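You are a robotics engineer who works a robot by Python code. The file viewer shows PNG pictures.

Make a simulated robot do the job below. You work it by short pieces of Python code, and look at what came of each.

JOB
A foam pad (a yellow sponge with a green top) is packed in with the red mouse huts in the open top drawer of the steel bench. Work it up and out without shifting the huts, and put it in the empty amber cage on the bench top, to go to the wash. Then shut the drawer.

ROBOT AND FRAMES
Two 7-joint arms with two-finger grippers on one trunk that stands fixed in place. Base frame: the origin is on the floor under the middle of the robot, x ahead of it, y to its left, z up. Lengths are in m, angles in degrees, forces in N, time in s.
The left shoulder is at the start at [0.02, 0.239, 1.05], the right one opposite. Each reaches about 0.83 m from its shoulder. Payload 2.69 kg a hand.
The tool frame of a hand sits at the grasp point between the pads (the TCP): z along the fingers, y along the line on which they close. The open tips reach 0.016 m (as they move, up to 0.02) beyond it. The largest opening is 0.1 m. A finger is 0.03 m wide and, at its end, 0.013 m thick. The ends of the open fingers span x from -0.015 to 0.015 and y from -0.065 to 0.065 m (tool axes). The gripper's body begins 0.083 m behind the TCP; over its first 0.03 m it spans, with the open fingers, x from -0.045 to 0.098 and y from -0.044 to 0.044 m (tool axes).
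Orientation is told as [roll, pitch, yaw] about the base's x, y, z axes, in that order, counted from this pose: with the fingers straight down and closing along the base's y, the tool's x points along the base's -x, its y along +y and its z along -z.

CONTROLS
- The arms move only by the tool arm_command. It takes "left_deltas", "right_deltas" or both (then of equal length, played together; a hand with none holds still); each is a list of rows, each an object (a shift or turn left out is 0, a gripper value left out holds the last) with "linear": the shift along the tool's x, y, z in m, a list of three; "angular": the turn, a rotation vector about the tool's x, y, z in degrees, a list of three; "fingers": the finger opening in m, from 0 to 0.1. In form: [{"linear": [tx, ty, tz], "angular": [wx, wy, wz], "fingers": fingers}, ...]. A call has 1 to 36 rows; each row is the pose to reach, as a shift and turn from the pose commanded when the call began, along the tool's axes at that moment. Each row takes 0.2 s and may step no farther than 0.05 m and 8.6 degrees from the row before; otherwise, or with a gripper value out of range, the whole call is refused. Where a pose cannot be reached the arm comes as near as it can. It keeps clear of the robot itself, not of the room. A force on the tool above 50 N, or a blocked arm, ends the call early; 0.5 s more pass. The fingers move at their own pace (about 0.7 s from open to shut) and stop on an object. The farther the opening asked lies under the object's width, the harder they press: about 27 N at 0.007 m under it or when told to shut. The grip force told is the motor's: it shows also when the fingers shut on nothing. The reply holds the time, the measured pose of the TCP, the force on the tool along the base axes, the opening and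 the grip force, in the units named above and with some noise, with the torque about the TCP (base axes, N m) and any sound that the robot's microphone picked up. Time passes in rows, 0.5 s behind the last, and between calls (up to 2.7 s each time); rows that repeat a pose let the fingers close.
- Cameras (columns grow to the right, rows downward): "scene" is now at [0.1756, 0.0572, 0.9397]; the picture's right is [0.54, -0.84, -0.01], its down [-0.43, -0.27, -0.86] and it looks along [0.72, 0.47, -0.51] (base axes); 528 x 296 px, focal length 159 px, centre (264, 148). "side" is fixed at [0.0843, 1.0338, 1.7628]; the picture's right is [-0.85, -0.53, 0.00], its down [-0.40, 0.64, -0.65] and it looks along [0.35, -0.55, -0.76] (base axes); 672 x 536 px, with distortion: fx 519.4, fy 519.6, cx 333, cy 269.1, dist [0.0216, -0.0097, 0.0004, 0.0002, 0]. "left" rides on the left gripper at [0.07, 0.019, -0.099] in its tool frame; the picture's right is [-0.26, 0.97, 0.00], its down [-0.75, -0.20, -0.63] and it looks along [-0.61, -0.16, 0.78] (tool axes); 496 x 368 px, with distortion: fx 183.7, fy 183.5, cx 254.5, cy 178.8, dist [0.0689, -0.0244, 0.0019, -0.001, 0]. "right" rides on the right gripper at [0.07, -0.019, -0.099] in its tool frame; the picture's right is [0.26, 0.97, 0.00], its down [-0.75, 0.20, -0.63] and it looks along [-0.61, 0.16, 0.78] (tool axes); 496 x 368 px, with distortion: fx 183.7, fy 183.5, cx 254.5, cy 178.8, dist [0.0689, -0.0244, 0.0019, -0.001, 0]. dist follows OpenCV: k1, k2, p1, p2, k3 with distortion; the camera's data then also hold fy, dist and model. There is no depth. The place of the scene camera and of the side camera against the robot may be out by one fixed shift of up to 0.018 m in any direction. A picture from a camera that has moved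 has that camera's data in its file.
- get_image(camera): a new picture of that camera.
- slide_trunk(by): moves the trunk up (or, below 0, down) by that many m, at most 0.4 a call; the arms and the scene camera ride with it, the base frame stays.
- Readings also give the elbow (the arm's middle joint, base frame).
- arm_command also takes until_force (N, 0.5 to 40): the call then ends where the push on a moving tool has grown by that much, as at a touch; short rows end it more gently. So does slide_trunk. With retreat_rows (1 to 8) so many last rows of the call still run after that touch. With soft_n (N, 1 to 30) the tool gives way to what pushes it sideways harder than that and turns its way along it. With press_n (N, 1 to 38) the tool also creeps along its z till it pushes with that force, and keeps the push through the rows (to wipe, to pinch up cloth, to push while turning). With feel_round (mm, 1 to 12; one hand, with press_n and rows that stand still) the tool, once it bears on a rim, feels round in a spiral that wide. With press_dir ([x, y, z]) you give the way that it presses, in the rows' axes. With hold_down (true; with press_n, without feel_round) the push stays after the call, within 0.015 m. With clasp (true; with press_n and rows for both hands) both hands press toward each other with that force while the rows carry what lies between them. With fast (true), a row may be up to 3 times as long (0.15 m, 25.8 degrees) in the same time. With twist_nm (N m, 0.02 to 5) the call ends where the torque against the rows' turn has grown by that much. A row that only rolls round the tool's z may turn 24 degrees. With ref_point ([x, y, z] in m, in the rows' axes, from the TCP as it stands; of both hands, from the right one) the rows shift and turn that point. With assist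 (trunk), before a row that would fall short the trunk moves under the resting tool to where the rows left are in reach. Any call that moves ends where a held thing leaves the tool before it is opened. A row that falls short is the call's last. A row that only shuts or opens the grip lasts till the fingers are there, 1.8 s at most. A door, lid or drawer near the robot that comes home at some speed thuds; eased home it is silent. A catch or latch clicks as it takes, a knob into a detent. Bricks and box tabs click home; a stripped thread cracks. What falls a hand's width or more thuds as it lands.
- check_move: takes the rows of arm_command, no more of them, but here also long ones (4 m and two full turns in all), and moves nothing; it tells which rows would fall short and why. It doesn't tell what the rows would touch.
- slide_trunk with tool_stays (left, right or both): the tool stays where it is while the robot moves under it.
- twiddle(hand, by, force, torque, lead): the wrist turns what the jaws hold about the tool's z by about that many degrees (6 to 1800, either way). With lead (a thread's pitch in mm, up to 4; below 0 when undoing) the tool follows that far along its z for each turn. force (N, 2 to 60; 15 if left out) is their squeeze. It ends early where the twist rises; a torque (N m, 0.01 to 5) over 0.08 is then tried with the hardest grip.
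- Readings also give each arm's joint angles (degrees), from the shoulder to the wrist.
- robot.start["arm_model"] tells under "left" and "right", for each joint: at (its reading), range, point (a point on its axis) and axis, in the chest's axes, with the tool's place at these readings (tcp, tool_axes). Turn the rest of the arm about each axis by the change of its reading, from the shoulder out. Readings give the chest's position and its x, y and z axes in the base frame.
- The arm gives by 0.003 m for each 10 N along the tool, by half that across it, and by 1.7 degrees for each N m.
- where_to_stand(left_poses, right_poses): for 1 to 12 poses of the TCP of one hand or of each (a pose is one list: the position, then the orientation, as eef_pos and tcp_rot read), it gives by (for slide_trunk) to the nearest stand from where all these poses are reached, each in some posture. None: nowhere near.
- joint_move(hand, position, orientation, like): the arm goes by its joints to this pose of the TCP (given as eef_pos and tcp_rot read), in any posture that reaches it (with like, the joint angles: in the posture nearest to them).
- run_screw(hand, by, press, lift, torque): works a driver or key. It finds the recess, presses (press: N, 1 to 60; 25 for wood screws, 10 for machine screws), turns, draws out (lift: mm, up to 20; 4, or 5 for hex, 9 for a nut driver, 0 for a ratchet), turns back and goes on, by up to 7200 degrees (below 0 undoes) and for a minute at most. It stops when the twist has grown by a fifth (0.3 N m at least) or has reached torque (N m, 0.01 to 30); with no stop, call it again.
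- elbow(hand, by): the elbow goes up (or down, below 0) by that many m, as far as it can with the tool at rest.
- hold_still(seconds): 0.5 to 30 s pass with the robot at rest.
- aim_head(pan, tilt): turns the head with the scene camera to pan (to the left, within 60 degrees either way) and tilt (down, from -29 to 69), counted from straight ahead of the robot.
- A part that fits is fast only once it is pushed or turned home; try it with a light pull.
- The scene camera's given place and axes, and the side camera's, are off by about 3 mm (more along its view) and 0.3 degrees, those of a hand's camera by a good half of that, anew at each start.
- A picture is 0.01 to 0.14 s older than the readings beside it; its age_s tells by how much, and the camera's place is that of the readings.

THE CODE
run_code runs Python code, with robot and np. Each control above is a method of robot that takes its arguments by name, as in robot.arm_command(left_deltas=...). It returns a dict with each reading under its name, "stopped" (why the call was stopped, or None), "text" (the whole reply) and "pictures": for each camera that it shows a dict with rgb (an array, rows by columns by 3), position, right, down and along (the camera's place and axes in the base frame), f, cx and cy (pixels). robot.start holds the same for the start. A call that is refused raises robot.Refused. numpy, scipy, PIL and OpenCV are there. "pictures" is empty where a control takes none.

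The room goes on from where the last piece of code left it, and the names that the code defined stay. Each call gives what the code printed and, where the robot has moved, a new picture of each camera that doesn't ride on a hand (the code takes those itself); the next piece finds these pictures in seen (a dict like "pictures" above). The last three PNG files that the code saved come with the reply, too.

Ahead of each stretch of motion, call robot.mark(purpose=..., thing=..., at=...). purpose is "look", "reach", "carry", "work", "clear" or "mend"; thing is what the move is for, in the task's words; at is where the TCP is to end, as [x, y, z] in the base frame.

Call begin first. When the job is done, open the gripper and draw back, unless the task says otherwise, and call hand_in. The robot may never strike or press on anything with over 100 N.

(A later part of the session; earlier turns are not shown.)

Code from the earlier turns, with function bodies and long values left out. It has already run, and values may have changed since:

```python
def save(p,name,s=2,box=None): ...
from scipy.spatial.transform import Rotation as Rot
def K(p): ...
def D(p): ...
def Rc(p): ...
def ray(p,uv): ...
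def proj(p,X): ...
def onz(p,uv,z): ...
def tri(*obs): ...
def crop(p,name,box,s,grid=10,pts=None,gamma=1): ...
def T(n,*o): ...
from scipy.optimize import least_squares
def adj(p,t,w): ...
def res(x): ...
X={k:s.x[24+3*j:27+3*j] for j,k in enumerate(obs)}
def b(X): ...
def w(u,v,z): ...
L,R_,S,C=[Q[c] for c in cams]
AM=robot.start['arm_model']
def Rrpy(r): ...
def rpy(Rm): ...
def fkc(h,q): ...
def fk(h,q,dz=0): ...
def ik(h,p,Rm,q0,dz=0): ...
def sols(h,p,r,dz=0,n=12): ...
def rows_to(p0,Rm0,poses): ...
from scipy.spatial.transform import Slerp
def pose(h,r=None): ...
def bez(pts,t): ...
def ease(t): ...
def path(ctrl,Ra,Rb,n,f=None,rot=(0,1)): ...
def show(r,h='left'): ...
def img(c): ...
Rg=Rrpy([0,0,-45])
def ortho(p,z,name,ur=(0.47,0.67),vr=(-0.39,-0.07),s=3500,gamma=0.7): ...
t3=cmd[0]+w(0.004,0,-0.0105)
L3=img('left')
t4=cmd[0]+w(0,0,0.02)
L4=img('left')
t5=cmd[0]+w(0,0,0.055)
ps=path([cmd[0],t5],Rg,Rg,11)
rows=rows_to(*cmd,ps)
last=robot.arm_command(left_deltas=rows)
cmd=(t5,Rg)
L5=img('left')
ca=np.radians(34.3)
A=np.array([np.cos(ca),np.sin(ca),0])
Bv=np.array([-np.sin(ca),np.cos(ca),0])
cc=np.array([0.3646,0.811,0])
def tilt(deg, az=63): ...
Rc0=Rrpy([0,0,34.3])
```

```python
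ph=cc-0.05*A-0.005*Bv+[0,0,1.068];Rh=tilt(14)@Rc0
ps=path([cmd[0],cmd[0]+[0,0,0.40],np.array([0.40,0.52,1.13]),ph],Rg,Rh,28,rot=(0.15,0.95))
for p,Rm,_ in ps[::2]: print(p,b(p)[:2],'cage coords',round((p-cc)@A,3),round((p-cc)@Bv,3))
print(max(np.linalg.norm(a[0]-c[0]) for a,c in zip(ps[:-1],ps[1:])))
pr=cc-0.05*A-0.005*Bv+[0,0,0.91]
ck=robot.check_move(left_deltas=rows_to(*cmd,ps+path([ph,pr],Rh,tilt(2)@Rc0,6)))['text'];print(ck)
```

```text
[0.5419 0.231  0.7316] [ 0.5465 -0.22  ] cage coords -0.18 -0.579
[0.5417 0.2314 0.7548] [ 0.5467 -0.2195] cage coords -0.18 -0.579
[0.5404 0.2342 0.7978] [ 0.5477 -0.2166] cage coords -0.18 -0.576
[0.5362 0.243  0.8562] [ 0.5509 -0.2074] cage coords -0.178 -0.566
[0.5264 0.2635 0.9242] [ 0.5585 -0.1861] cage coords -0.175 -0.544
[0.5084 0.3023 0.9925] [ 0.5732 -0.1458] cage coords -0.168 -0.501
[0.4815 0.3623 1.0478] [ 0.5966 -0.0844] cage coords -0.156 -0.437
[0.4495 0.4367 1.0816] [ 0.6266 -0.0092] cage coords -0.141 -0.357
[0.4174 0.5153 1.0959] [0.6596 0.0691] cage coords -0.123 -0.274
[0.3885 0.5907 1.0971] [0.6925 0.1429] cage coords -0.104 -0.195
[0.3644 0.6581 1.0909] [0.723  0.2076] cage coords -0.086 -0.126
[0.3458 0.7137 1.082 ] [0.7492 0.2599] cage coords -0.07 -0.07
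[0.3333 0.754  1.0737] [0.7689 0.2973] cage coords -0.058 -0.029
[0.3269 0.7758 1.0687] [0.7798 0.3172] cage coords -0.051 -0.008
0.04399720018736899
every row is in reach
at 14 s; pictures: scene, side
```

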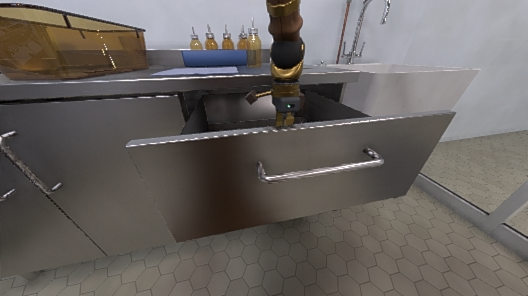

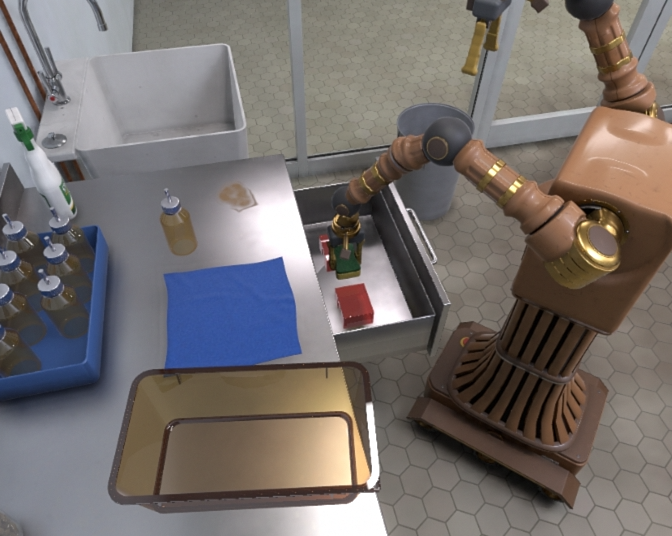

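```python
robot.mark(purpose='carry',thing='foam pad',at=[float(x) for x in ph])
last=robot.arm_command(left_deltas=rows_to(*cmd,ps));show(last);cmd=(ph,Rh)
L6=img('left')
def rect(c,a,bb,z):return [c+sa*a*A+sb*bb*Bv+[0,0,z] for sa,sb in [(-1,-1),(1,-1),(1,1),(-1,1),(-1,-1)]]
def dense(poly,n=12):return [p*(1-t)+q*t for p,q in zip(poly[:-1],poly[1:]) for t in np.linspace(0,1,n)]
def vis(p,pts):return [[x] for x in pts if (x-p['position'])@p['along']/np.linalg.norm(x-p['position'])>0.52]
crop(L6,'a.png',(0,0,496,368),2,grid=20,pts=vis(L6,dense(rect(cc,0.189,0.1035,1.01)))+vis(L6,dense(rect(cc,0.165,0.079,0.881))))
S6=img('side');crop(S6,'b.png',(270,145,470,380),4)
```

```text
t 20.9 stopped None pos [0.3239, 0.7776, 1.0676] bench [0.7789 0.3207 1.0676] rot [6.6, -12.0, 33.4] F [-0.2, -0.1, 0.7] T [0.01, -0.01, 0.0] w 0.0511 4.4 q [148.0, 39.8, -59.1, 40.7, 12.0, -76.7, -32.3] elbow [0.1553, 0.4675, 1.2395] chest [0.0173, 0.0008, 1.0507]
at 21 s; pictures: scene, side, a.png, b.png
```

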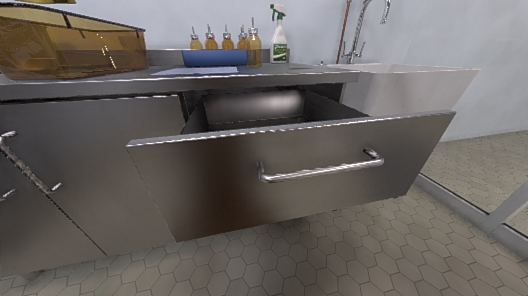

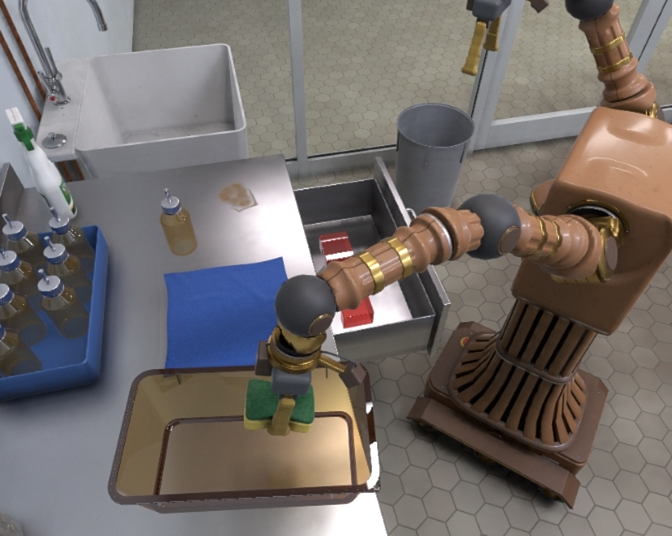

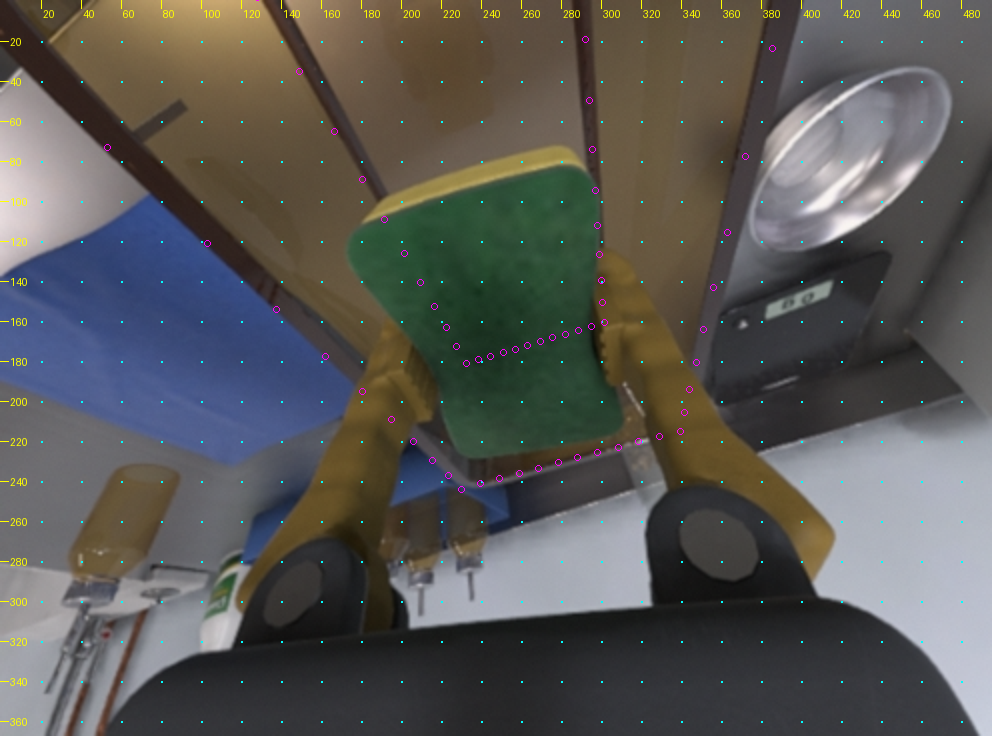

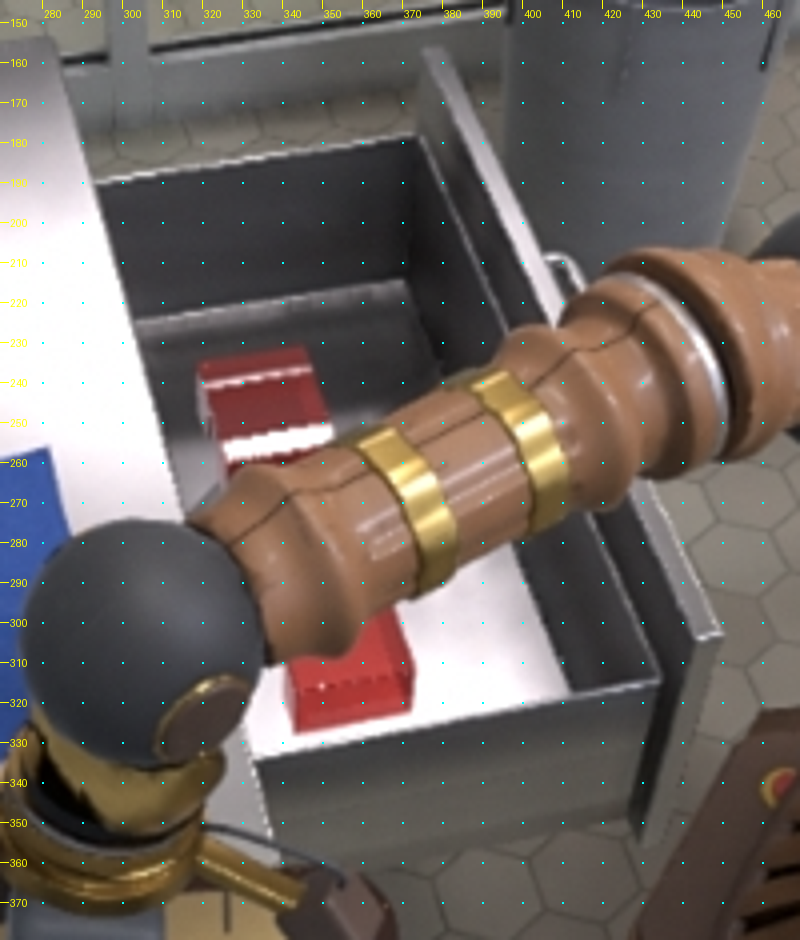

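```python
pr=cc-0.047*A-0.005*Bv+[0,0,0.909];Rr=tilt(2)@Rc0
ps=path([ph,pr],Rh,Rr,14)
rows=rows_to(*cmd,ps)
ck=robot.check_move(left_deltas=rows)['text'];print(ck)
if 'every row' in ck:
    robot.mark(purpose='carry',thing='foam pad',at=[float(x) for x in pr])
    last=robot.arm_command(left_deltas=rows);show(last);cmd=(pr,Rr)
    L7=img('left');crop(L7,'a.png',(0,0,496,368),2,grid=20,pts=vis(L7,dense(rect(cc,0.165,0.079,0.881))))
    C7=img('scene');crop(C7,'b.png',(0,0,180,110),6,gamma=0.7)
```

```text
every row is in reach
t 24.2 stopped None pos [0.3257, 0.779, 0.9076] bench [0.7812 0.3204 0.9076] rot [0.8, -1.6, 34.3] F [-0.4, 0.2, 0.0] T [-0.01, -0.02, -0.02] w 0.0511 4.0 q [127.1, 51.0, -47.7, 34.5, 17.2, -77.1, -32.8] elbow [0.1785, 0.502, 1.1468] chest [0.0173, 0.001, 1.0506]
at 24 s; pictures: scene, side, a.png, b.png
```

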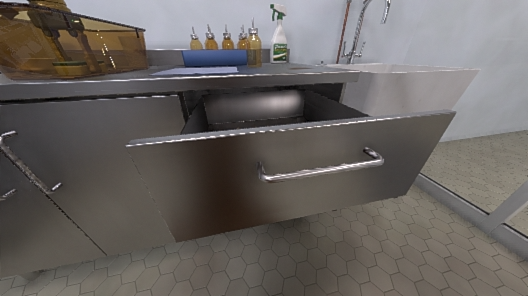

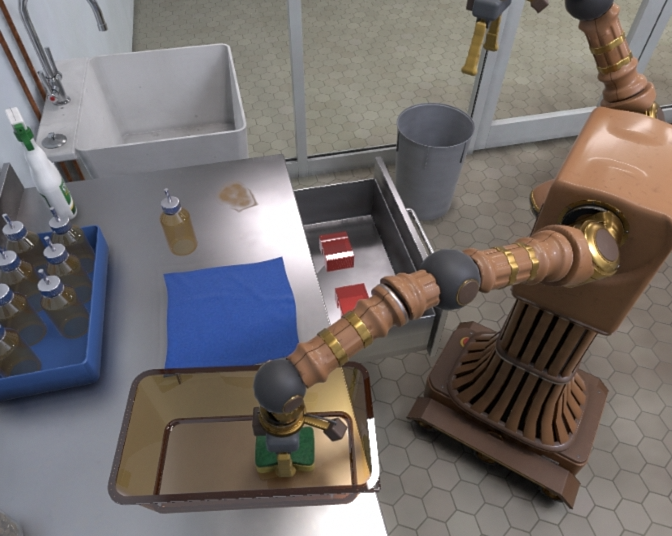

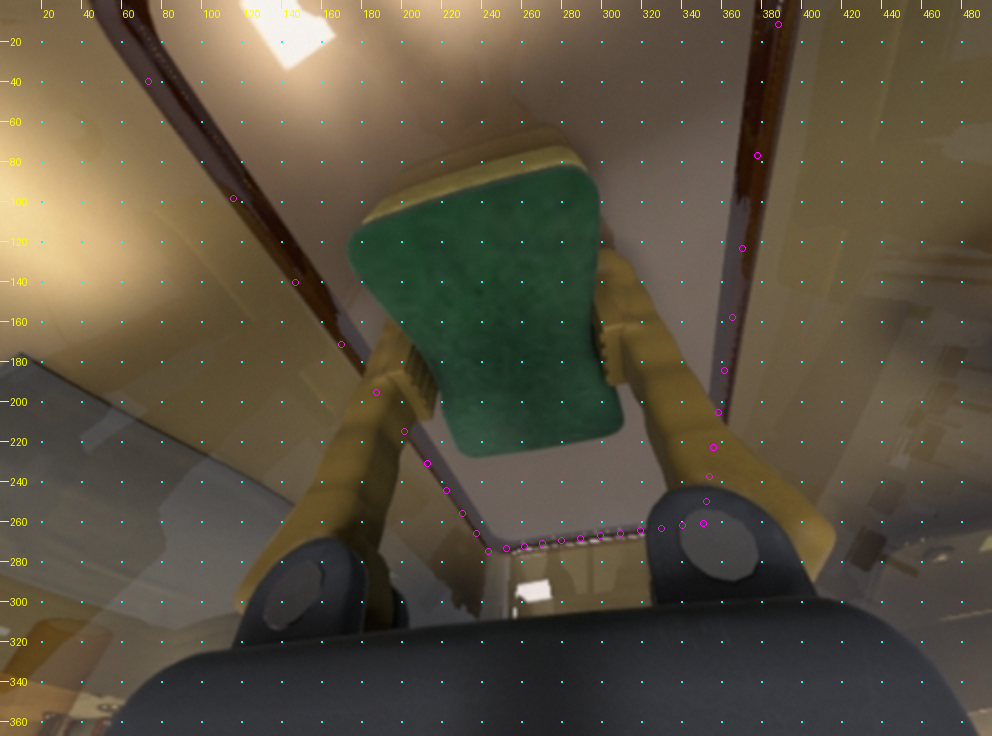

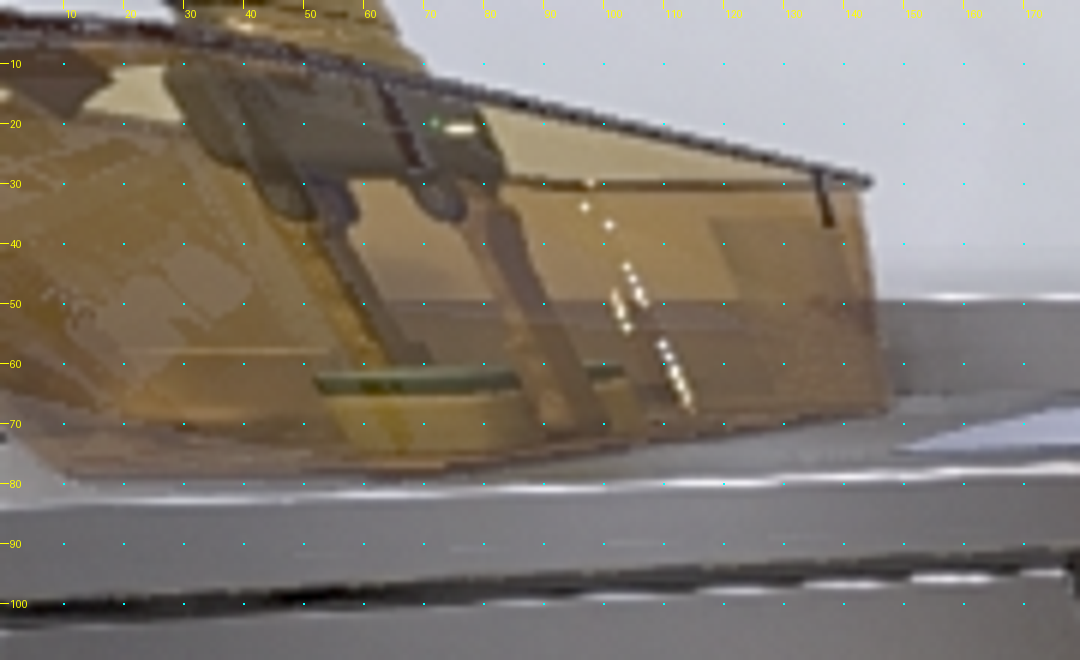

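```python
print('door top corner',b(onz(C,(177.5,94.7),0.830)),b(onz(C,(100,99),0.830)))
print('door gap',[b(onz(R_,uv,0.830)) for uv in [(408.5,140)]], 'door bottom',[b(tri((C,(106,254.5)),(R_,(436,33)))[0])])
Rpush=lambda tl,yaw:tilt(tl,45)@Rrpy([0,0,yaw])
ph2=ph+[0,0,0.0]
for yaw in (45,-45,0):
  for tl0 in (10,20):
    ps=[(ph2,Rh)]+path([ph2,w(0.55,0.1,1.12),w(0.27,-0.17,1.0),w(0.285,-0.19,0.772)],Rh,Rpush(tl0,yaw),20)+path([w(0.285,-0.19,0.772),w(0.615,-0.19,0.772)],Rpush(tl0,yaw),Rpush(20,yaw),8)
    print(yaw,tl0,robot.check_move(left_deltas=rows_to(*cmd,ps))['text'])
    q=np.array(last['left_joint angles'])
    dm=9
    for k,pp in enumerate(ps):
        q,e=ik('left',pp[0],pp[1],q);pts=fk('left',q)[2]
        seg=[pts[3]*(1-t)+pts[5]*t for t in np.linspace(0,1,10)]
        dm=min(dm,min(np.linalg.norm(s_-np.array([0.365,y,1.226])) for s_ in seg for y in(-0.05,0.075)))
        if k in(20,28):print('   ',q.round(),round(e,1),pts[3],pts[5])
    print('   min dist to right tips',dm)
```

```text
door top corner [0.6723 0.0571 0.83  ] [0.6697 0.2472 0.83  ]
door gap [array([0.6625, 0.0501, 0.83  ])] door bottom [array([0.6808, 0.5447, 0.1509])]
45 10 left hand would fall short: row 11, 12, 13, 14, 15, 16, 17, 18, 19, 20, 21, 22, 23, 24 (row 11: the arm would meet the robot's body; short by 0.027 m and 0.0 degrees; another posture of the arm reaches the last pose; with assist the robot looks for a place from which the rows are in reach)
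    [141. -22.  28. 124. -53. -16. 131.] 0.0 [0.246  0.1058 1.259 ] [0.3107 0.0421 0.9739]
    [122.  11.  10.  88. -60. -31.  91.] 0.0 [0.3257 0.2957 1.1881] [0.5196 0.2511 0.9647]
   min dist to right tips 0.10018081634578939
45 20 left hand would fall short: row 11, 12, 13, 14, 15, 16, 17, 18, 19, 20, 21, 22, 23, 24 (row 11: the arm would meet the robot's body; short by 0.064 m and 2.0 degrees; another posture of the arm reaches the last pose; with assist the robot looks for a place from which the rows are in reach)
    [139. -22.  35. 124. -76. -30. 158.] 0.0 [0.2536 0.1033 1.2495] [0.2863 0.0177 0.9647]
    [121.  17.  17.  88. -70. -37.  96.] 0.0 [0.3234 0.3235 1.1786] [0.5196 0.2511 0.9647]
   min dist to right tips 0.10073881192548044
-45 10 left hand would fall short: row 11, 12, 13, 14, 15, 16, 17, 18, 19, 20, 21, 22, 23, 24, 25 (row 11: the arm would meet the robot's body; short by 0.032 m and 3.0 degrees; another posture of the arm reaches the last pose; with assist the robot looks for a place from which the rows are in reach)
    [139. -19.  30. 124. -62. -20.  49.] 0.0 [0.258  0.1231 1.257 ] [0.3108 0.0421 0.9739]
    [121.  14.  14.  88. -65. -34.   3.] 0.0 [0.3248 0.3085 1.1842] [0.5197 0.2511 0.9647]
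   min dist to right tips 0.10220644325577641
-45 20 left hand would fall short: row 11, 12, 13, 14, 15, 16, 17, 18, 19, 20, 21, 22, 23, 24, 25 (row 11: the arm would meet the robot's body; short by 0.049 m and 5.0 degrees; another posture of the arm reaches the last pose; with assist the robot looks for a place from which the rows are in reach)
    [139. -22.  35. 124. -76. -30.  68.] 0.0 [0.2536 0.1033 1.2494] [0.2864 0.0177 0.9647]
    [121.  17.  17.  88. -70. -37.   6.] 0.0 [0.3234 0.3235 1.1785] [0.5197 0.2511 0.9647]
   min dist to right tips 0.10070714606426687
0 10 left hand would fall short: row 11, 12, 13, 14, 15, 16, 17, 18, 19, 20, 21, 22, 23, 24 (row 11: the arm would meet the robot's body; short by 0.025 m and 1.0 degrees; another posture of the arm reaches the last pose; with assist the robot looks for a place from which the rows are in reach)
    [141. -21.  29. 124. -54. -17.  88.] 0.0 [0.2481 0.1088 1.2587] [0.3107 0.0421 0.9739]
    [122.  11.  11.  88. -61. -32.  46.] 0.0 [0.3255 0.2982 1.1874] [0.5196 0.2511 0.9647]
   min dist to right tips 0.1002702057467714
0 20 left hand would fall short: row 11, 12, 13, 14, 15, 16, 17, 18, 19, 20, 21, 22, 23, 24, 25 (row 11: the arm would meet the robot's body; short by 0.053 m and 2.0 degrees; another posture of the arm reaches the last pose; with assist the robot looks for a place from which the rows are in reach)
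    [139. -22.  35. 124. -76. -30. 113.] 0.0 [0.2536 0.1033 1.2495] [0.2863 0.0177 0.9647]
    [121.  17.  17.  88. -70. -37.  51.] 0.0 [0.3234 0.3235 1.1786] [0.5196 0.2511 0.9647]
   min dist to right tips 0.10072423429258442
at 24 s; pictures: scene, side
```

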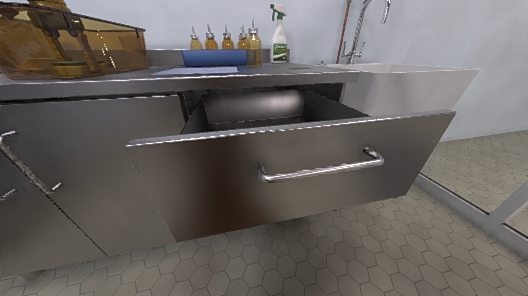

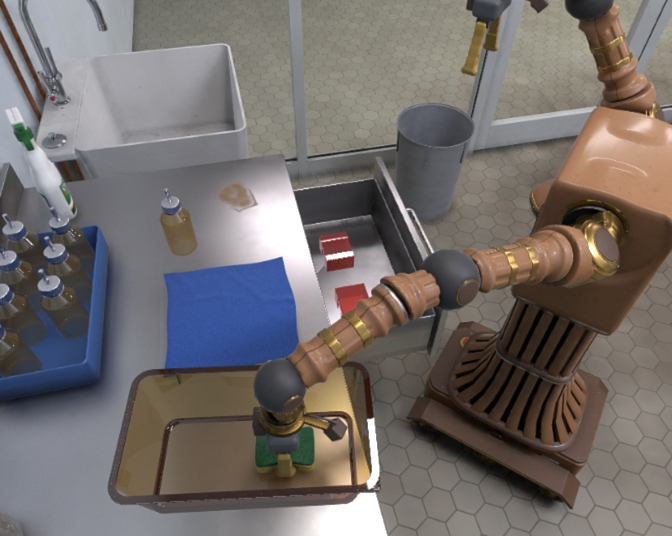

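```python
def short(t):return t[:170]
for yaw in (45,-45,-90,135):
  for tl0 in (0,10,-10):
    for v in (-0.16,-0.28):
        Ra_=Rpush(tl0,yaw)
        ps=[(ph2,Rh),(w(0.58,0.05,1.05),Rpush(5,(34+yaw)/2)),(w(0.45,v,0.88),Ra_),(w(0.36,v,0.87),Ra_),(w(0.30,v,0.83),Ra_),(w(0.30,v,0.772),Ra_),(w(0.36,v,0.772),Ra_),(w(0.615,v,0.772),Rpush(25,yaw))]
        try: print('L',yaw,tl0,v,short(robot.check_move(left_deltas=rows_to(*cmd,ps))['text']))
        except robot.Refused as e: print(yaw,e)
pR,RR=pose('right')
for yaw in (45,-45,135):
  for tl0 in (10,30,50):
    v=-0.26;Ra_=Rpush(tl0,yaw)
    ps=[(w(0.28,v-0.02,1.0),Ra_),(w(0.29,v,0.85),Ra_),(w(0.30,v,0.772),Ra_),(w(0.45,v,0.772),Rpush((tl0+60)/2,yaw)),(w(0.615,v,0.772),Rpush(60,yaw))]
    print('R',yaw,tl0,short(robot.check_move(right_deltas=rows_to(pR,RR,ps))['text']))
```

```text
L 45 0 -0.16 every row is in reach
L 45 0 -0.28 every row is in reach
L 45 10 -0.16 every row is in reach
L 45 10 -0.28 every row is in reach
L 45 -10 -0.16 every row is in reach
L 45 -10 -0.28 every row is in reach
L -45 0 -0.16 every row is in reach
L -45 0 -0.28 every row is in reach
L -45 10 -0.16 every row is in reach
L -45 10 -0.28 every row is in reach
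L -45 -10 -0.16 every row is in reach
L -45 -10 -0.28 every row is in reach
L -90 0 -0.16 every row is in reach
L -90 0 -0.28 every row is in reach
L -90 10 -0.16 every row is in reach
L -90 10 -0.28 every row is in reach
L -90 -10 -0.16 every row is in reach
L -90 -10 -0.28 every row is in reach
L 135 0 -0.16 every row is in reach
L 135 0 -0.28 left hand would fall short: row 5, 6, 7 (row 5: the arm would meet the robot's body; short by 0.008 m and 0.0 degrees; another posture of the arm reaches the last pose; w
L 135 10 -0.16 left hand would fall short: row 5, 6, 7, 8 (row 5: the arm would meet the robot's body; short by 0.021 m and 0.0 degrees; another posture of the arm reaches the last pose
L 135 10 -0.28 left hand would fall short: row 4, 5, 6, 7, 8 (row 4: the arm would meet the other arm; short by 0.024 m and 0.0 degrees; another posture of the arm reaches the last pose
L 135 -10 -0.16 every row is in reach
L 135 -10 -0.28 every row is in reach
R 45 10 right hand would fall short: row 5 (row 5: joint 2 at its end (1 is at the shoulder); short by 0.005 m and 1.0 degrees; the last pose is in reach with the trunk moved by 
R 45 30 right hand would fall short: row 5 (row 5: the arm would meet the robot's body; short by 0.013 m and 1.0 degrees; the last pose is in reach with the trunk moved by -0.2 m
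R 45 50 right hand would fall short: row 5 (row 5: the arm would meet the robot's body; short by 0.012 m and 0.0 degrees; the last pose is in reach with the trunk moved by -0.2 m
R -45 10 right hand would fall short: row 5 (row 5: the arm would meet the robot's body; short by 0.02 m and 3.0 degrees; no clear posture reaches the last pose from here; with as
R -45 30 right hand would fall short: row 5 (row 5: the arm would meet the robot's body; short by 0.016 m and 1.0 degrees; no clear posture reaches the last pose from here; with a
R -45 50 right hand would fall short: row 5 (row 5: the arm would meet the robot's body; short by 0.015 m and 0.0 degrees; no clear posture reaches the last pose from here; with a
R 135 10 right hand would fall short: row 1, 2, 3, 4, 5 (row 1: joint 6, 7 at its end (1 is at the shoulder); short by 0.102 m and 57.0 degrees; the last pose is in reach with the
R 135 30 right hand would fall short: row 1, 2, 3, 4, 5 (row 1: joint 7 at its end (1 is at the shoulder); short by 0.092 m and 52.0 degrees; the last pose is in reach with the tr
R 135 50 right hand would fall short: row 1, 5 (row 1: joint 7 at its end (1 is at the shoulder); short by 0.064 m and 37.0 degrees; the last pose is in reach with the trunk moved
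at 24 s; pictures: scene, side
```

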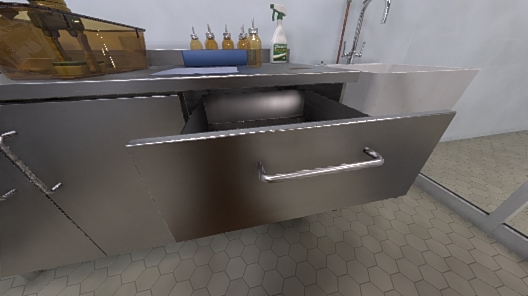

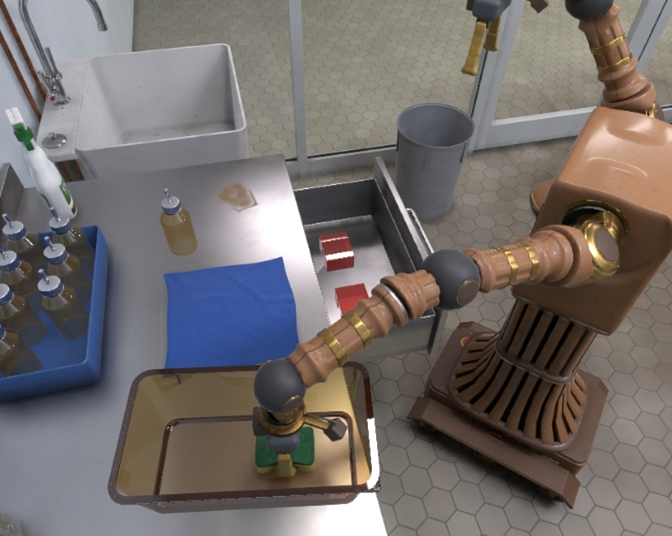

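```python
ph2=ph+[0,0,-0.003]
ps=[(pr,Rr,0.062),(pr,Rr,0.074),(pr,Rr,0.084)]+path([pr,ph2],Rr,Rh,10)
robot.mark(purpose='clear',thing='foam pad',at=[float(x) for x in ph2])
last=robot.arm_command(left_deltas=rows_to(*cmd,ps));show(last);cmd=(ph2,Rh)
L8=img('left');save(L8,'a.png')
from scipy.interpolate import CubicSpline
def spath(wps,Ra,Rb,n,rot=(0,1)):
    wps=np.array(wps);s_=np.r_[0,np.cumsum(np.linalg.norm(np.diff(wps,axis=0),axis=1)**0.75)];cs=CubicSpline(s_/s_[-1],wps,bc_type='natural')
    sr=Slerp([0,1],Rot.from_matrix([Ra,Rb]))
    return [(cs(ease(k/n)),sr(ease(float(np.clip((k/n-rot[0])/(rot[1]-rot[0]),0,1)))).as_matrix(),None) for k in range(1,n+1)]
pp0=w(0.294,-0.21,0.765);Rp0=Rpush(12,45);Rp1=Rpush(22,45)
ps=spath([ph2,w(0.67,0.15,1.055),w(0.53,-0.06,0.955),w(0.37,-0.185,0.885),w(0.305,-0.208,0.83),pp0],Rh,Rp0,27)
for p,_,_ in ps:print(b(p),round((p-cc)@A,3),round((p-cc)@Bv,3))
print(max(np.linalg.norm(a[0]-c[0]) for a,c in zip(ps[:-1],ps[1:])))
print(robot.check_move(left_deltas=rows_to(*cmd,ps+path([pp0,w(0.615,-0.21,0.765)],Rp0,Rp1,8)))['text'])
```

```text
t 27.8 stopped None pos [0.3246, 0.7765, 1.0646] bench [0.7787 0.3194 1.0646] rot [6.8, -11.9, 33.6] F [-0.2, -0.6, 0.2] T [0.01, -0.02, 0.02] w 0.0845 0.1 q [148.1, 39.4, -59.2, 41.8, 11.9, -75.9, -32.1] elbow [0.1532, 0.462, 1.241] chest [0.0173, 0.0008, 1.0506]
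[0.7793 0.317  1.0651] -0.051 -0.008
[0.7737 0.3087 1.0656] -0.055 -0.017
[0.7647 0.2954 1.0662] -0.062 -0.032
[0.7526 0.2774 1.0669] -0.07 -0.052
[0.7378 0.2553 1.0673] -0.081 -0.076
[0.7206 0.2294 1.0668] -0.093 -0.105
[0.7015 0.2001 1.0645] -0.106 -0.138
[0.6809 0.1676 1.0593] -0.12 -0.173
[0.6593 0.1324 1.0497] -0.135 -0.212
[0.6369 0.0949 1.0352] -0.15 -0.253
[0.6134 0.0559 1.0168] -0.166 -0.296
[0.5881 0.0164 0.996 ] -0.183 -0.339
[ 0.5605 -0.0225  0.9747] -0.203 -0.382
[ 0.53  -0.06   0.955] -0.226 -0.425
[ 0.4964 -0.095   0.9383] -0.253 -0.466
[ 0.4609 -0.1263  0.9237] -0.282 -0.503
[ 0.4254 -0.1529  0.9097] -0.312 -0.536
[ 0.3913 -0.1741  0.8953] -0.341 -0.563
[ 0.3599 -0.1895  0.8796] -0.369 -0.584
[ 0.3332 -0.1997  0.8622] -0.394 -0.599
[ 0.3137 -0.2057  0.8433] -0.412 -0.608
[ 0.3022 -0.2087  0.8237] -0.423 -0.613
[ 0.297  -0.2099  0.8047] -0.427 -0.615
[ 0.2951 -0.2101  0.7883] -0.429 -0.616
[ 0.2944 -0.2101  0.7757] -0.43 -0.616
[ 0.2941 -0.21    0.7677] -0.43 -0.616
[ 0.294 -0.21   0.765] -0.43 -0.616
0.05227533697452263
every row is in reach
at 28 s; pictures: scene, side, a.png
```

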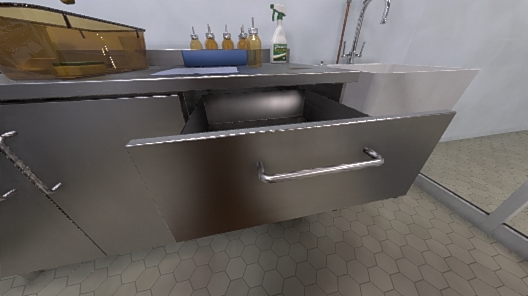

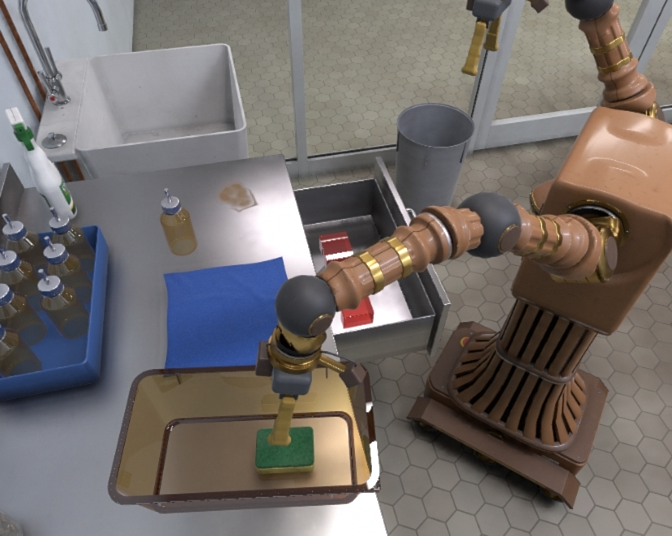

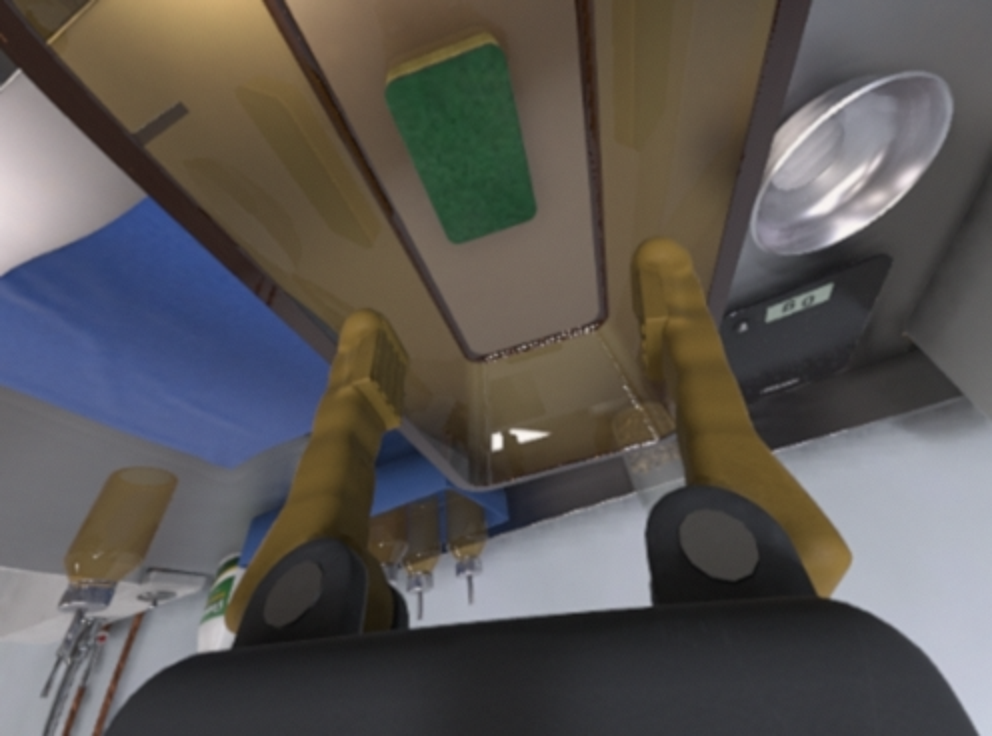

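```python
ps=spath([ph2,w(0.67,0.15,1.06),w(0.53,-0.06,0.96),w(0.365,-0.185,0.892),w(0.295,-0.208,0.835),pp0],Rh,Rp0,30)
ps=[(p,Rm,float(np.interp(k,[1,12],[0.084,0.012]))) for k,(p,Rm,_) in enumerate(ps)]
print(max(np.linalg.norm(a[0]-c[0]) for a,c in zip(ps[:-1],ps[1:])))
ck=robot.check_move(left_deltas=rows_to(*cmd,ps+path([pp0,w(0.615,-0.21,0.765)],Rp0,Rp1,6)))['text'];print(ck)
if 'every row' in ck:
    robot.mark(purpose='reach',thing='drawer',at=[float(x) for x in pp0])
    last=robot.arm_command(left_deltas=rows_to(*cmd,ps));show(last);cmd=(pp0,Rp0)
    L9=img('left');crop(L9,'a.png',(0,0,496,368),2,grid=20,pts=vis(L9,dense([X['hL'],X['hR']])),gamma=0.75)
    S9=img('side');crop(S9,'b.png',(270,145,470,380),5)
    R9=img('right');crop(R9,'c.png',(195,20,425,230),5)
```

```text
0.04763863154658084
left hand would fall short: row 22 (row 22: the arm would meet the robot's body; short by 0.02 m and 0.0 degrees; another posture of the arm reaches the last pose; with assist the robot looks for a place from which the rows are in reach)
at 28 s; pictures: scene, side
```

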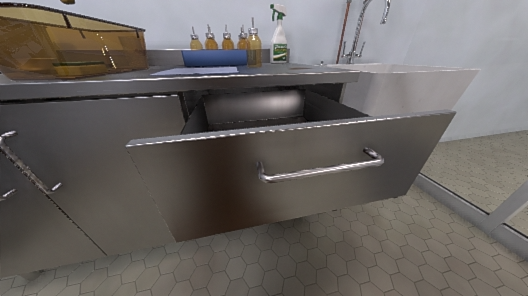

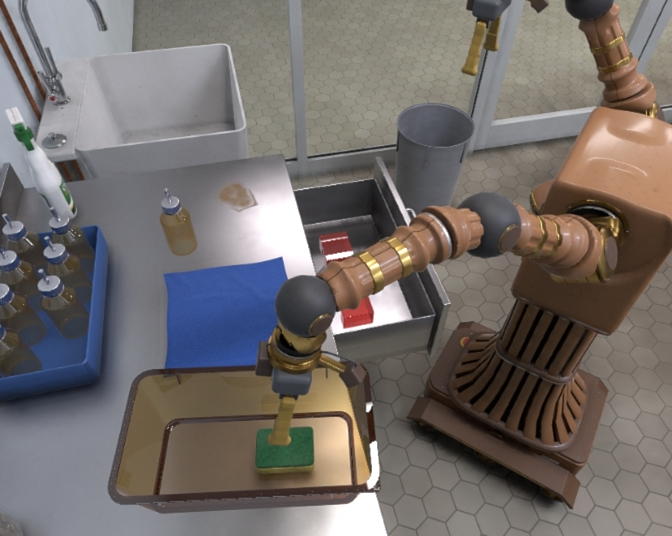

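```python
def mk(tl,yaw,v,du=0):
    pp=w(0.294+du,v,0.767);Rp=Rpush(tl,yaw)
    ps=spath([ph2,w(0.67,0.15,1.06),w(0.535+du,-0.06,0.96),w(0.368+du,v+0.022,0.89),w(0.297+du,v+0.002,0.835),pp],Rh,Rp,30,rot=(0,0.8))
    return pp,Rp,[(p,Rm,float(np.interp(k,[1,12],[0.084,0.012]))) for k,(p,Rm,_) in enumerate(ps)]
for tl,yaw,v in [(3,45,-0.222),(3,45,-0.19),(3,20,-0.222),(0,45,-0.222)]:
    for du in (0,-0.015):
        pp,Rp,ps=mk(tl,yaw,v,du)
        print(tl,yaw,v,du,round(max(np.linalg.norm(a[0]-c[0]) for a,c in zip(ps[:-1],ps[1:])),4),short(robot.check_move(left_deltas=rows_to(*cmd,ps+path([pp,w(0.615,v,0.765)],Rp,Rpush(22,yaw),6)))['text']))
```

```text
3 45 -0.222 0 0.0482 left hand would fall short: row 25 (row 25: the arm would meet the robot's body; short by 0.007 m and 0.0 degrees; another posture of the arm reaches the last pose; with 
3 45 -0.222 -0.015 0.0489 left hand would fall short: row 24 (row 24: the arm would meet the robot's body; short by 0.006 m and 0.0 degrees; another posture of the arm reaches the last pose; with 
3 45 -0.19 0 0.0468 left hand would fall short: row 26 (row 26: the arm would meet the robot's body; short by 0.016 m and 0.0 degrees; another posture of the arm reaches the last pose; with 
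3 45 -0.19 -0.015 0.0475 left hand would fall short: row 26 (row 26: the arm would meet the robot's body; short by 0.016 m and 0.0 degrees; another posture of the arm reaches the last pose; with 
3 20 -0.222 0 0.0482 left hand would fall short: row 26 (row 26: the arm would meet the robot's body; short by 0.013 m and 0.0 degrees; another posture of the arm reaches the last pose; with 
3 20 -0.222 -0.015 0.0489 left hand would fall short: row 25 (row 25: the arm would meet the robot's body; short by 0.007 m and 0.0 degrees; another posture of the arm reaches the last pose; with 
0 45 -0.222 0 0.0482 left hand would fall short: row 26 (row 26: the arm would meet the robot's body; short by 0.006 m and 0.0 degrees; another posture of the arm reaches the last pose; with 
0 45 -0.222 -0.015 0.0489 left hand would fall short: row 26 (row 26: the arm would meet the robot's body; short by 0.014 m and 0.0 degrees; another posture of the arm reaches the last pose; with
at 28 s; pictures: scene, side
```

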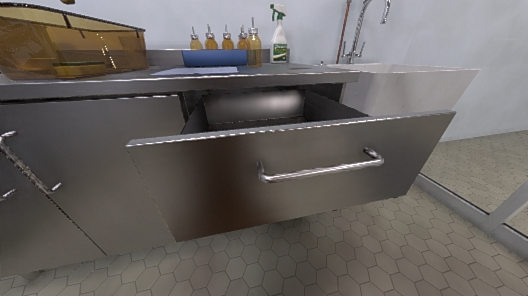

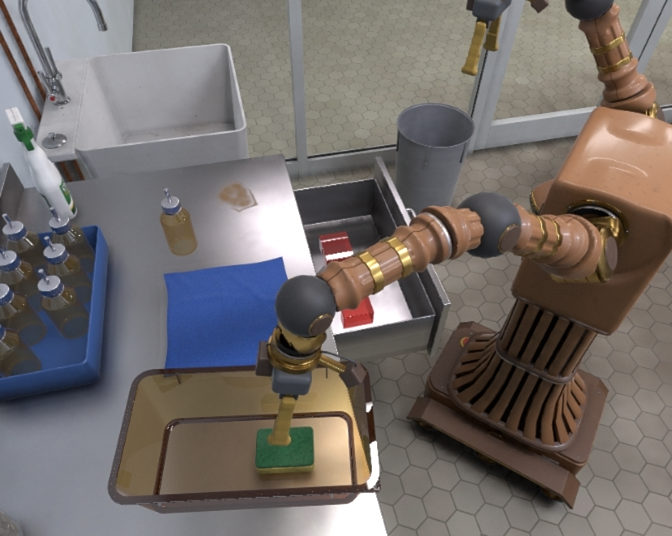

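```python
good=[]
for tl in (6,10,14):
  for v in (-0.16,-0.19,-0.222,-0.25):
    for yaw in (45,):
        pp,Rp,ps=mk(tl,yaw,v)
        t=robot.check_move(left_deltas=rows_to(*cmd,ps+path([pp,w(0.615,v,0.765)],Rp,Rpush(22,yaw),6)))['text']
        print(tl,yaw,v,round(max(np.linalg.norm(a[0]-c[0]) for a,c in zip(ps[:-1],ps[1:])),4),t[:130])
        if 'every row' in t:good.append((tl,yaw,v))
```

```text
6 45 -0.16 0.0462 left hand would fall short: row 25 (row 25: the arm would meet the robot's body; short by 0.009 m and 0.0 degrees; another posture
6 45 -0.19 0.0468 left hand would fall short: row 25 (row 25: the arm would meet the robot's body; short by 0.017 m and 0.0 degrees; another posture
6 45 -0.222 0.0482 left hand would fall short: row 24 (row 24: the arm would meet the robot's body; short by 0.021 m and 0.0 degrees; another posture
6 45 -0.25 0.05 left hand would fall short: row 23 (row 23: the arm would meet the robot's body; short by 0.008 m and 0.0 degrees; another posture
10 45 -0.16 0.0462 left hand would fall short: row 24 (row 24: the arm would meet the robot's body; short by 0.021 m and 0.0 degrees; another posture
10 45 -0.19 0.0468 left hand would fall short: row 23 (row 23: the arm would meet the robot's body; short by 0.026 m and 0.0 degrees; another posture
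10 45 -0.222 0.0482 left hand would fall short: row 22 (row 22: the arm would meet the robot's body; short by 0.02 m and 0.0 degrees; another posture 
10 45 -0.25 0.05 left hand would fall short: row 22 (row 22: the arm would meet the robot's body; short by 0.03 m and 0.0 degrees; another posture 
14 45 -0.16 0.0462 left hand would fall short: row 22 (row 22: the arm would meet the robot's body; short by 0.031 m and 0.0 degrees; another posture
14 45 -0.19 0.0468 left hand would fall short: row 23 (row 23: the arm would meet the robot's body; short by 0.004 m and 0.0 degrees; another posture
14 45 -0.222 0.0482 left hand would fall short: row 23 (row 23: the arm would meet the robot's body; short by 0.016 m and 0.0 degrees; another posture
14 45 -0.25 0.05 left hand would fall short: row 22 (row 22: the arm would meet the robot's body; short by 0.008 m and 0.0 degrees; another posture
at 28 s; pictures: scene, side
```

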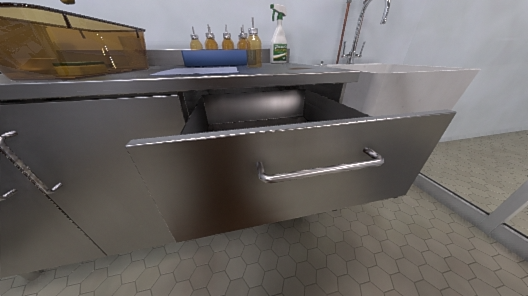

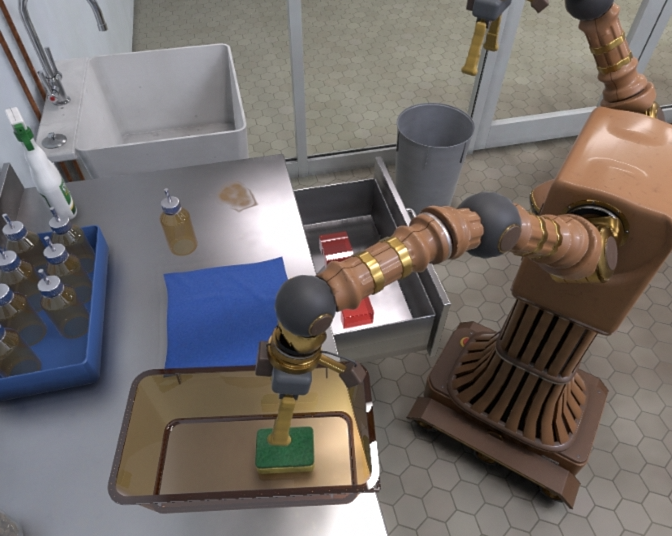

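```python
def ik2(p,Rm,q0,j2):
    lo,hi=np.array(AM['left']['range']).T
    def f(q):
        a,Rr,_=fk('left',q);return np.r_[(a-p)*1000,np.degrees(Rot.from_matrix(Rr@Rm.T).as_rotvec())*3,(q[1]-j2)]
    s=least_squares(f,q0,bounds=(lo,hi));return s.x,np.linalg.norm(s.fun)
qn=np.array(last['left_joint angles']);print(fk('left',qn)[0])
for j2 in (5,20):
  for (u,v,z) in [(0.294,-0.21,0.87),(0.45,-0.15,0.93)]:
    qt,e=ik2(w(u,v,z),Rpush(10,45),np.array([135,j2,45,122,-80,-50,130.]),j2)
    print(j2,u,qt.round(),round(e,2),fk('left',qt)[2][3])
    for t in np.linspace(0,1,11):
        p,Rm,pts=fk('left',qn+(qt-qn)*t)
        seg=[pts[3]*(1-t)+pts[5]*t for t in np.linspace(0,1,10)]
        dm=min(np.linalg.norm(s_-np.array([0.365,y,1.226])) for s_ in seg for y in(-0.05,0.075))
        print('   ',b(p),round((p-cc)@A,3),round((p-cc)@Bv,3),rpy(Rm).round(),round(dm,3))
```

```text
[0.3247 0.7777 1.0649]
5 0.294 [139.   5.  48. 121. -63. -50. 133.] 0.0 [0.271  0.2459 1.2748]
    [0.7796 0.3201 1.0649] -0.052 -0.005 [  7. -12.  34.] 0.432
    [0.7765 0.2552 1.0344] -0.043 -0.069 [ 4. -9. 42.] 0.41
    [0.7642 0.1839 1.0055] -0.041 -0.142 [ 3. -6. 48.] 0.388
    [0.7411 0.11   0.9791] -0.051 -0.219 [ 4. -3. 52.] 0.364
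    [0.7063 0.0372 0.9553] -0.071 -0.297 [ 6. -2. 55.] 0.34
    [ 0.6601 -0.0312  0.9343] -0.104 -0.372 [ 9. -3. 55.] 0.308
    [ 0.6029 -0.0921  0.916 ] -0.149 -0.443 [10. -5. 55.] 0.261
    [ 0.5359 -0.143   0.9001] -0.205 -0.505 [ 9. -8. 53.] 0.204
    [ 0.4605 -0.1812  0.887 ] -0.272 -0.557 [  8. -10.  51.] 0.149
    [ 0.3788 -0.2043  0.8768] -0.348 -0.595 [  4. -11.  48.] 0.11
    [ 0.294 -0.21   0.87 ] -0.43 -0.616 [ -0. -10.  45.] 0.103
5 0.45 [158.   5.  13. 117. -29. -39.  78.] 0.0 [0.1914 0.2609 1.3342]
    [0.7796 0.3201 1.0649] -0.052 -0.005 [  7. -12.  34.] 0.432
    [0.7796 0.2692 1.0498] -0.042 -0.055 [  3. -12.  39.] 0.415
    [0.7735 0.2126 1.0358] -0.038 -0.112 [  0. -11.  44.] 0.398
    [0.76   0.1527 1.023 ] -0.04 -0.173 [ -1. -10.  47.] 0.38
    [0.7382 0.0919 1.0112] -0.05 -0.237 [-2. -9. 49.] 0.363
    [0.7076 0.0328 1.    ] -0.069 -0.301 [-3. -8. 50.] 0.346
    [ 0.6685 -0.0218  0.9887] -0.097 -0.362 [-2. -8. 50.] 0.318
    [ 0.6215 -0.0695  0.9765] -0.135 -0.417 [-2. -8. 50.] 0.279
    [ 0.5681 -0.108   0.9628] -0.18 -0.465 [-1. -9. 49.] 0.231
    [ 0.5102 -0.1354  0.9473] -0.232 -0.503 [-1. -9. 47.] 0.181
    [ 0.45 -0.15  0.93] -0.288 -0.528 [  0. -10.  45.] 0.138
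20 0.294 [111.  20.  75. 121. -84. -81. 143.] 0.0 [0.3347 0.3231 1.1501]
    [0.7796 0.3201 1.0649] -0.052 -0.005 [  7. -12.  34.] 0.432
    [0.7644 0.2507 1.006 ] -0.054 -0.076 [ 4. -3. 42.] 0.412
    [0.7361 0.1796 0.9538] -0.068 -0.151 [ 6.  6. 48.] 0.392
    [0.6962 0.1115 0.9101] -0.095 -0.226 [12. 12. 52.] 0.372
    [0.6479 0.0494 0.8759] -0.131 -0.296 [19. 15. 54.] 0.353
    [ 0.5945 -0.0059  0.8511] -0.173 -0.36 [26. 14. 54.] 0.329
    [ 0.5384 -0.0552  0.8351] -0.219 -0.419 [29.  9. 51.] 0.294
    [ 0.4806 -0.1     0.8279] -0.267 -0.473 [29.  3. 47.] 0.251
    [ 0.4208 -0.1412  0.8301] -0.318 -0.525 [24. -3. 44.] 0.207
    [ 0.3585 -0.1787  0.8434] -0.373 -0.573 [14. -8. 43.] 0.168
    [ 0.294 -0.21   0.87 ] -0.43 -0.616 [ -0. -10.  45.] 0.143
20 0.45 [152.  20.  26. 117. -52. -50.  96.] 0.0 [0.2088 0.3379 1.3068]
    [0.7796 0.3201 1.0649] -0.052 -0.005 [  7. -12.  34.] 0.432
    [0.7736 0.275  1.0343] -0.049 -0.05 [ 3. -9. 41.] 0.42
    [0.7625 0.2234 1.0072] -0.05 -0.103 [ 1. -6. 46.] 0.408
    [0.7454 0.1678 0.9847] -0.057 -0.161 [ 1. -3. 50.] 0.396
    [0.7216 0.1107 0.9668] -0.07 -0.222 [ 1. -1. 52.] 0.384
    [0.6911 0.0544 0.9535] -0.089 -0.283 [ 3. -1. 53.] 0.371
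    [0.654  0.001  0.9441] -0.116 -0.342 [ 4. -1. 53.] 0.346
    [ 0.6107 -0.0477  0.9378] -0.149 -0.398 [ 4. -3. 52.] 0.307
    [ 0.5617 -0.0901  0.934 ] -0.19 -0.449 [ 4. -5. 50.] 0.257
    [ 0.5078 -0.1247  0.9317] -0.236 -0.493 [ 2. -8. 48.] 0.201
    [ 0.45 -0.15  0.93] -0.288 -0.528 [  0. -10.  45.] 0.149
at 28 s; pictures: none, as the robot has not moved
```

```python
pm=w(0.53,-0.06,0.97);Rm_=Rpush(10,45)
ps=spath([ph2,w(0.67,0.15,1.058),pm],Rh,Rm_,16)
ps=[(p,Rm,float(np.interp(k,[1,12],[0.084,0.012]))) for k,(p,Rm,_) in enumerate(ps)]
print(max(np.linalg.norm(a[0]-c[0]) for a,c in zip(ps[:-1],ps[1:])))
ck=robot.check_move(left_deltas=rows_to(*cmd,ps))['text'];print(ck)
if 'every row' in ck:
    robot.mark(purpose='reach',thing='drawer',at=[float(x) for x in pp0])
    last=robot.arm_command(left_deltas=rows_to(*cmd,ps));show(last);cmd=(pm,Rm_)
    Rp0=Rm_
    ps=spath([pm,w(0.368,-0.185,0.892),w(0.296,-0.208,0.835),pp0],Rp0,Rp0,16)
    print(robot.check_move(left_deltas=rows_to(*cmd,ps+path([pp0,w(0.615,-0.21,0.765)],Rp0,Rp1,18)))['text'])
    qn=np.array(last['left_joint angles'])
    for j2 in (-5,5):
        qt,e=ik2(w(0.29,-0.21,0.86),Rp0,np.array([135,j2,45,122,-80,-50,130.]),j2)
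        print(j2,qt.round(),round(e,2),fk('left',qt)[2][3])
        for t in np.linspace(0,1,9):
            p,Rm,pts=fk('left',qn+(qt-qn)*t);print('   ',b(p),rpy(Rm).round())
    L9=img('left');save(L9,'a.png')
    S9=img('side');crop(S9,'b.png',(270,145,470,380),4)
```

```text
0.04396932719118435
every row is in reach
t 32.0 stopped None pos [0.4165, 0.331, 0.9684] bench [ 0.5285 -0.0606  0.9684] rot [0.0, -9.9, 44.7] F [0.2, -0.4, 0.4] T [-0.03, -0.02, -0.01] w 0.0122 0.1 q [158.6, -16.3, -25.6, 116.2, 28.2, -43.3, 7.6] elbow [0.1593, 0.1613, 1.3293] chest [0.0182, 0.0, 1.0486]
every row is in reach
-5 [146.  -5.  40. 121. -50. -38. 124.] 0.0 [0.2405 0.1927 1.2982]
    [ 0.5287 -0.0593  0.969 ] [  0. -10.  45.]
    [ 0.5    -0.0717  0.9381] [ 5. -6. 46.]
    [ 0.4722 -0.0841  0.9133] [10. -5. 46.]
    [ 0.4454 -0.0978  0.8934] [13. -5. 46.]
    [ 0.4188 -0.1143  0.8778] [14. -6. 45.]
    [ 0.3912 -0.134   0.8662] [14. -8. 44.]
    [ 0.3613 -0.157   0.8588] [11. -9. 44.]
    [ 0.3278 -0.1827  0.8563] [  6. -10.  44.]
    [ 0.29 -0.21  0.86] [ -0. -10.  45.]
5 [136.   5.  49. 121. -66. -51. 136.] 0.0 [0.2799 0.2455 1.2653]
    [ 0.5287 -0.0593  0.969 ] [  0. -10.  45.]
    [ 0.4902 -0.0678  0.9274] [ 7. -3. 45.]
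    [ 0.4546 -0.0744  0.8967] [14.  0. 45.]
    [ 0.4232 -0.0824  0.8745] [19.  1. 45.]
    [ 0.3957 -0.0947  0.8588] [21. -0. 43.]
    [ 0.3706 -0.1134  0.8485] [21. -3. 42.]
    [ 0.3456 -0.1393  0.8441] [17. -6. 41.]
    [ 0.3191 -0.1721  0.8471] [10. -9. 42.]
    [ 0.29 -0.21  0.86] [  0. -10.  45.]
at 32 s; pictures: scene, side, a.png, b.png
```

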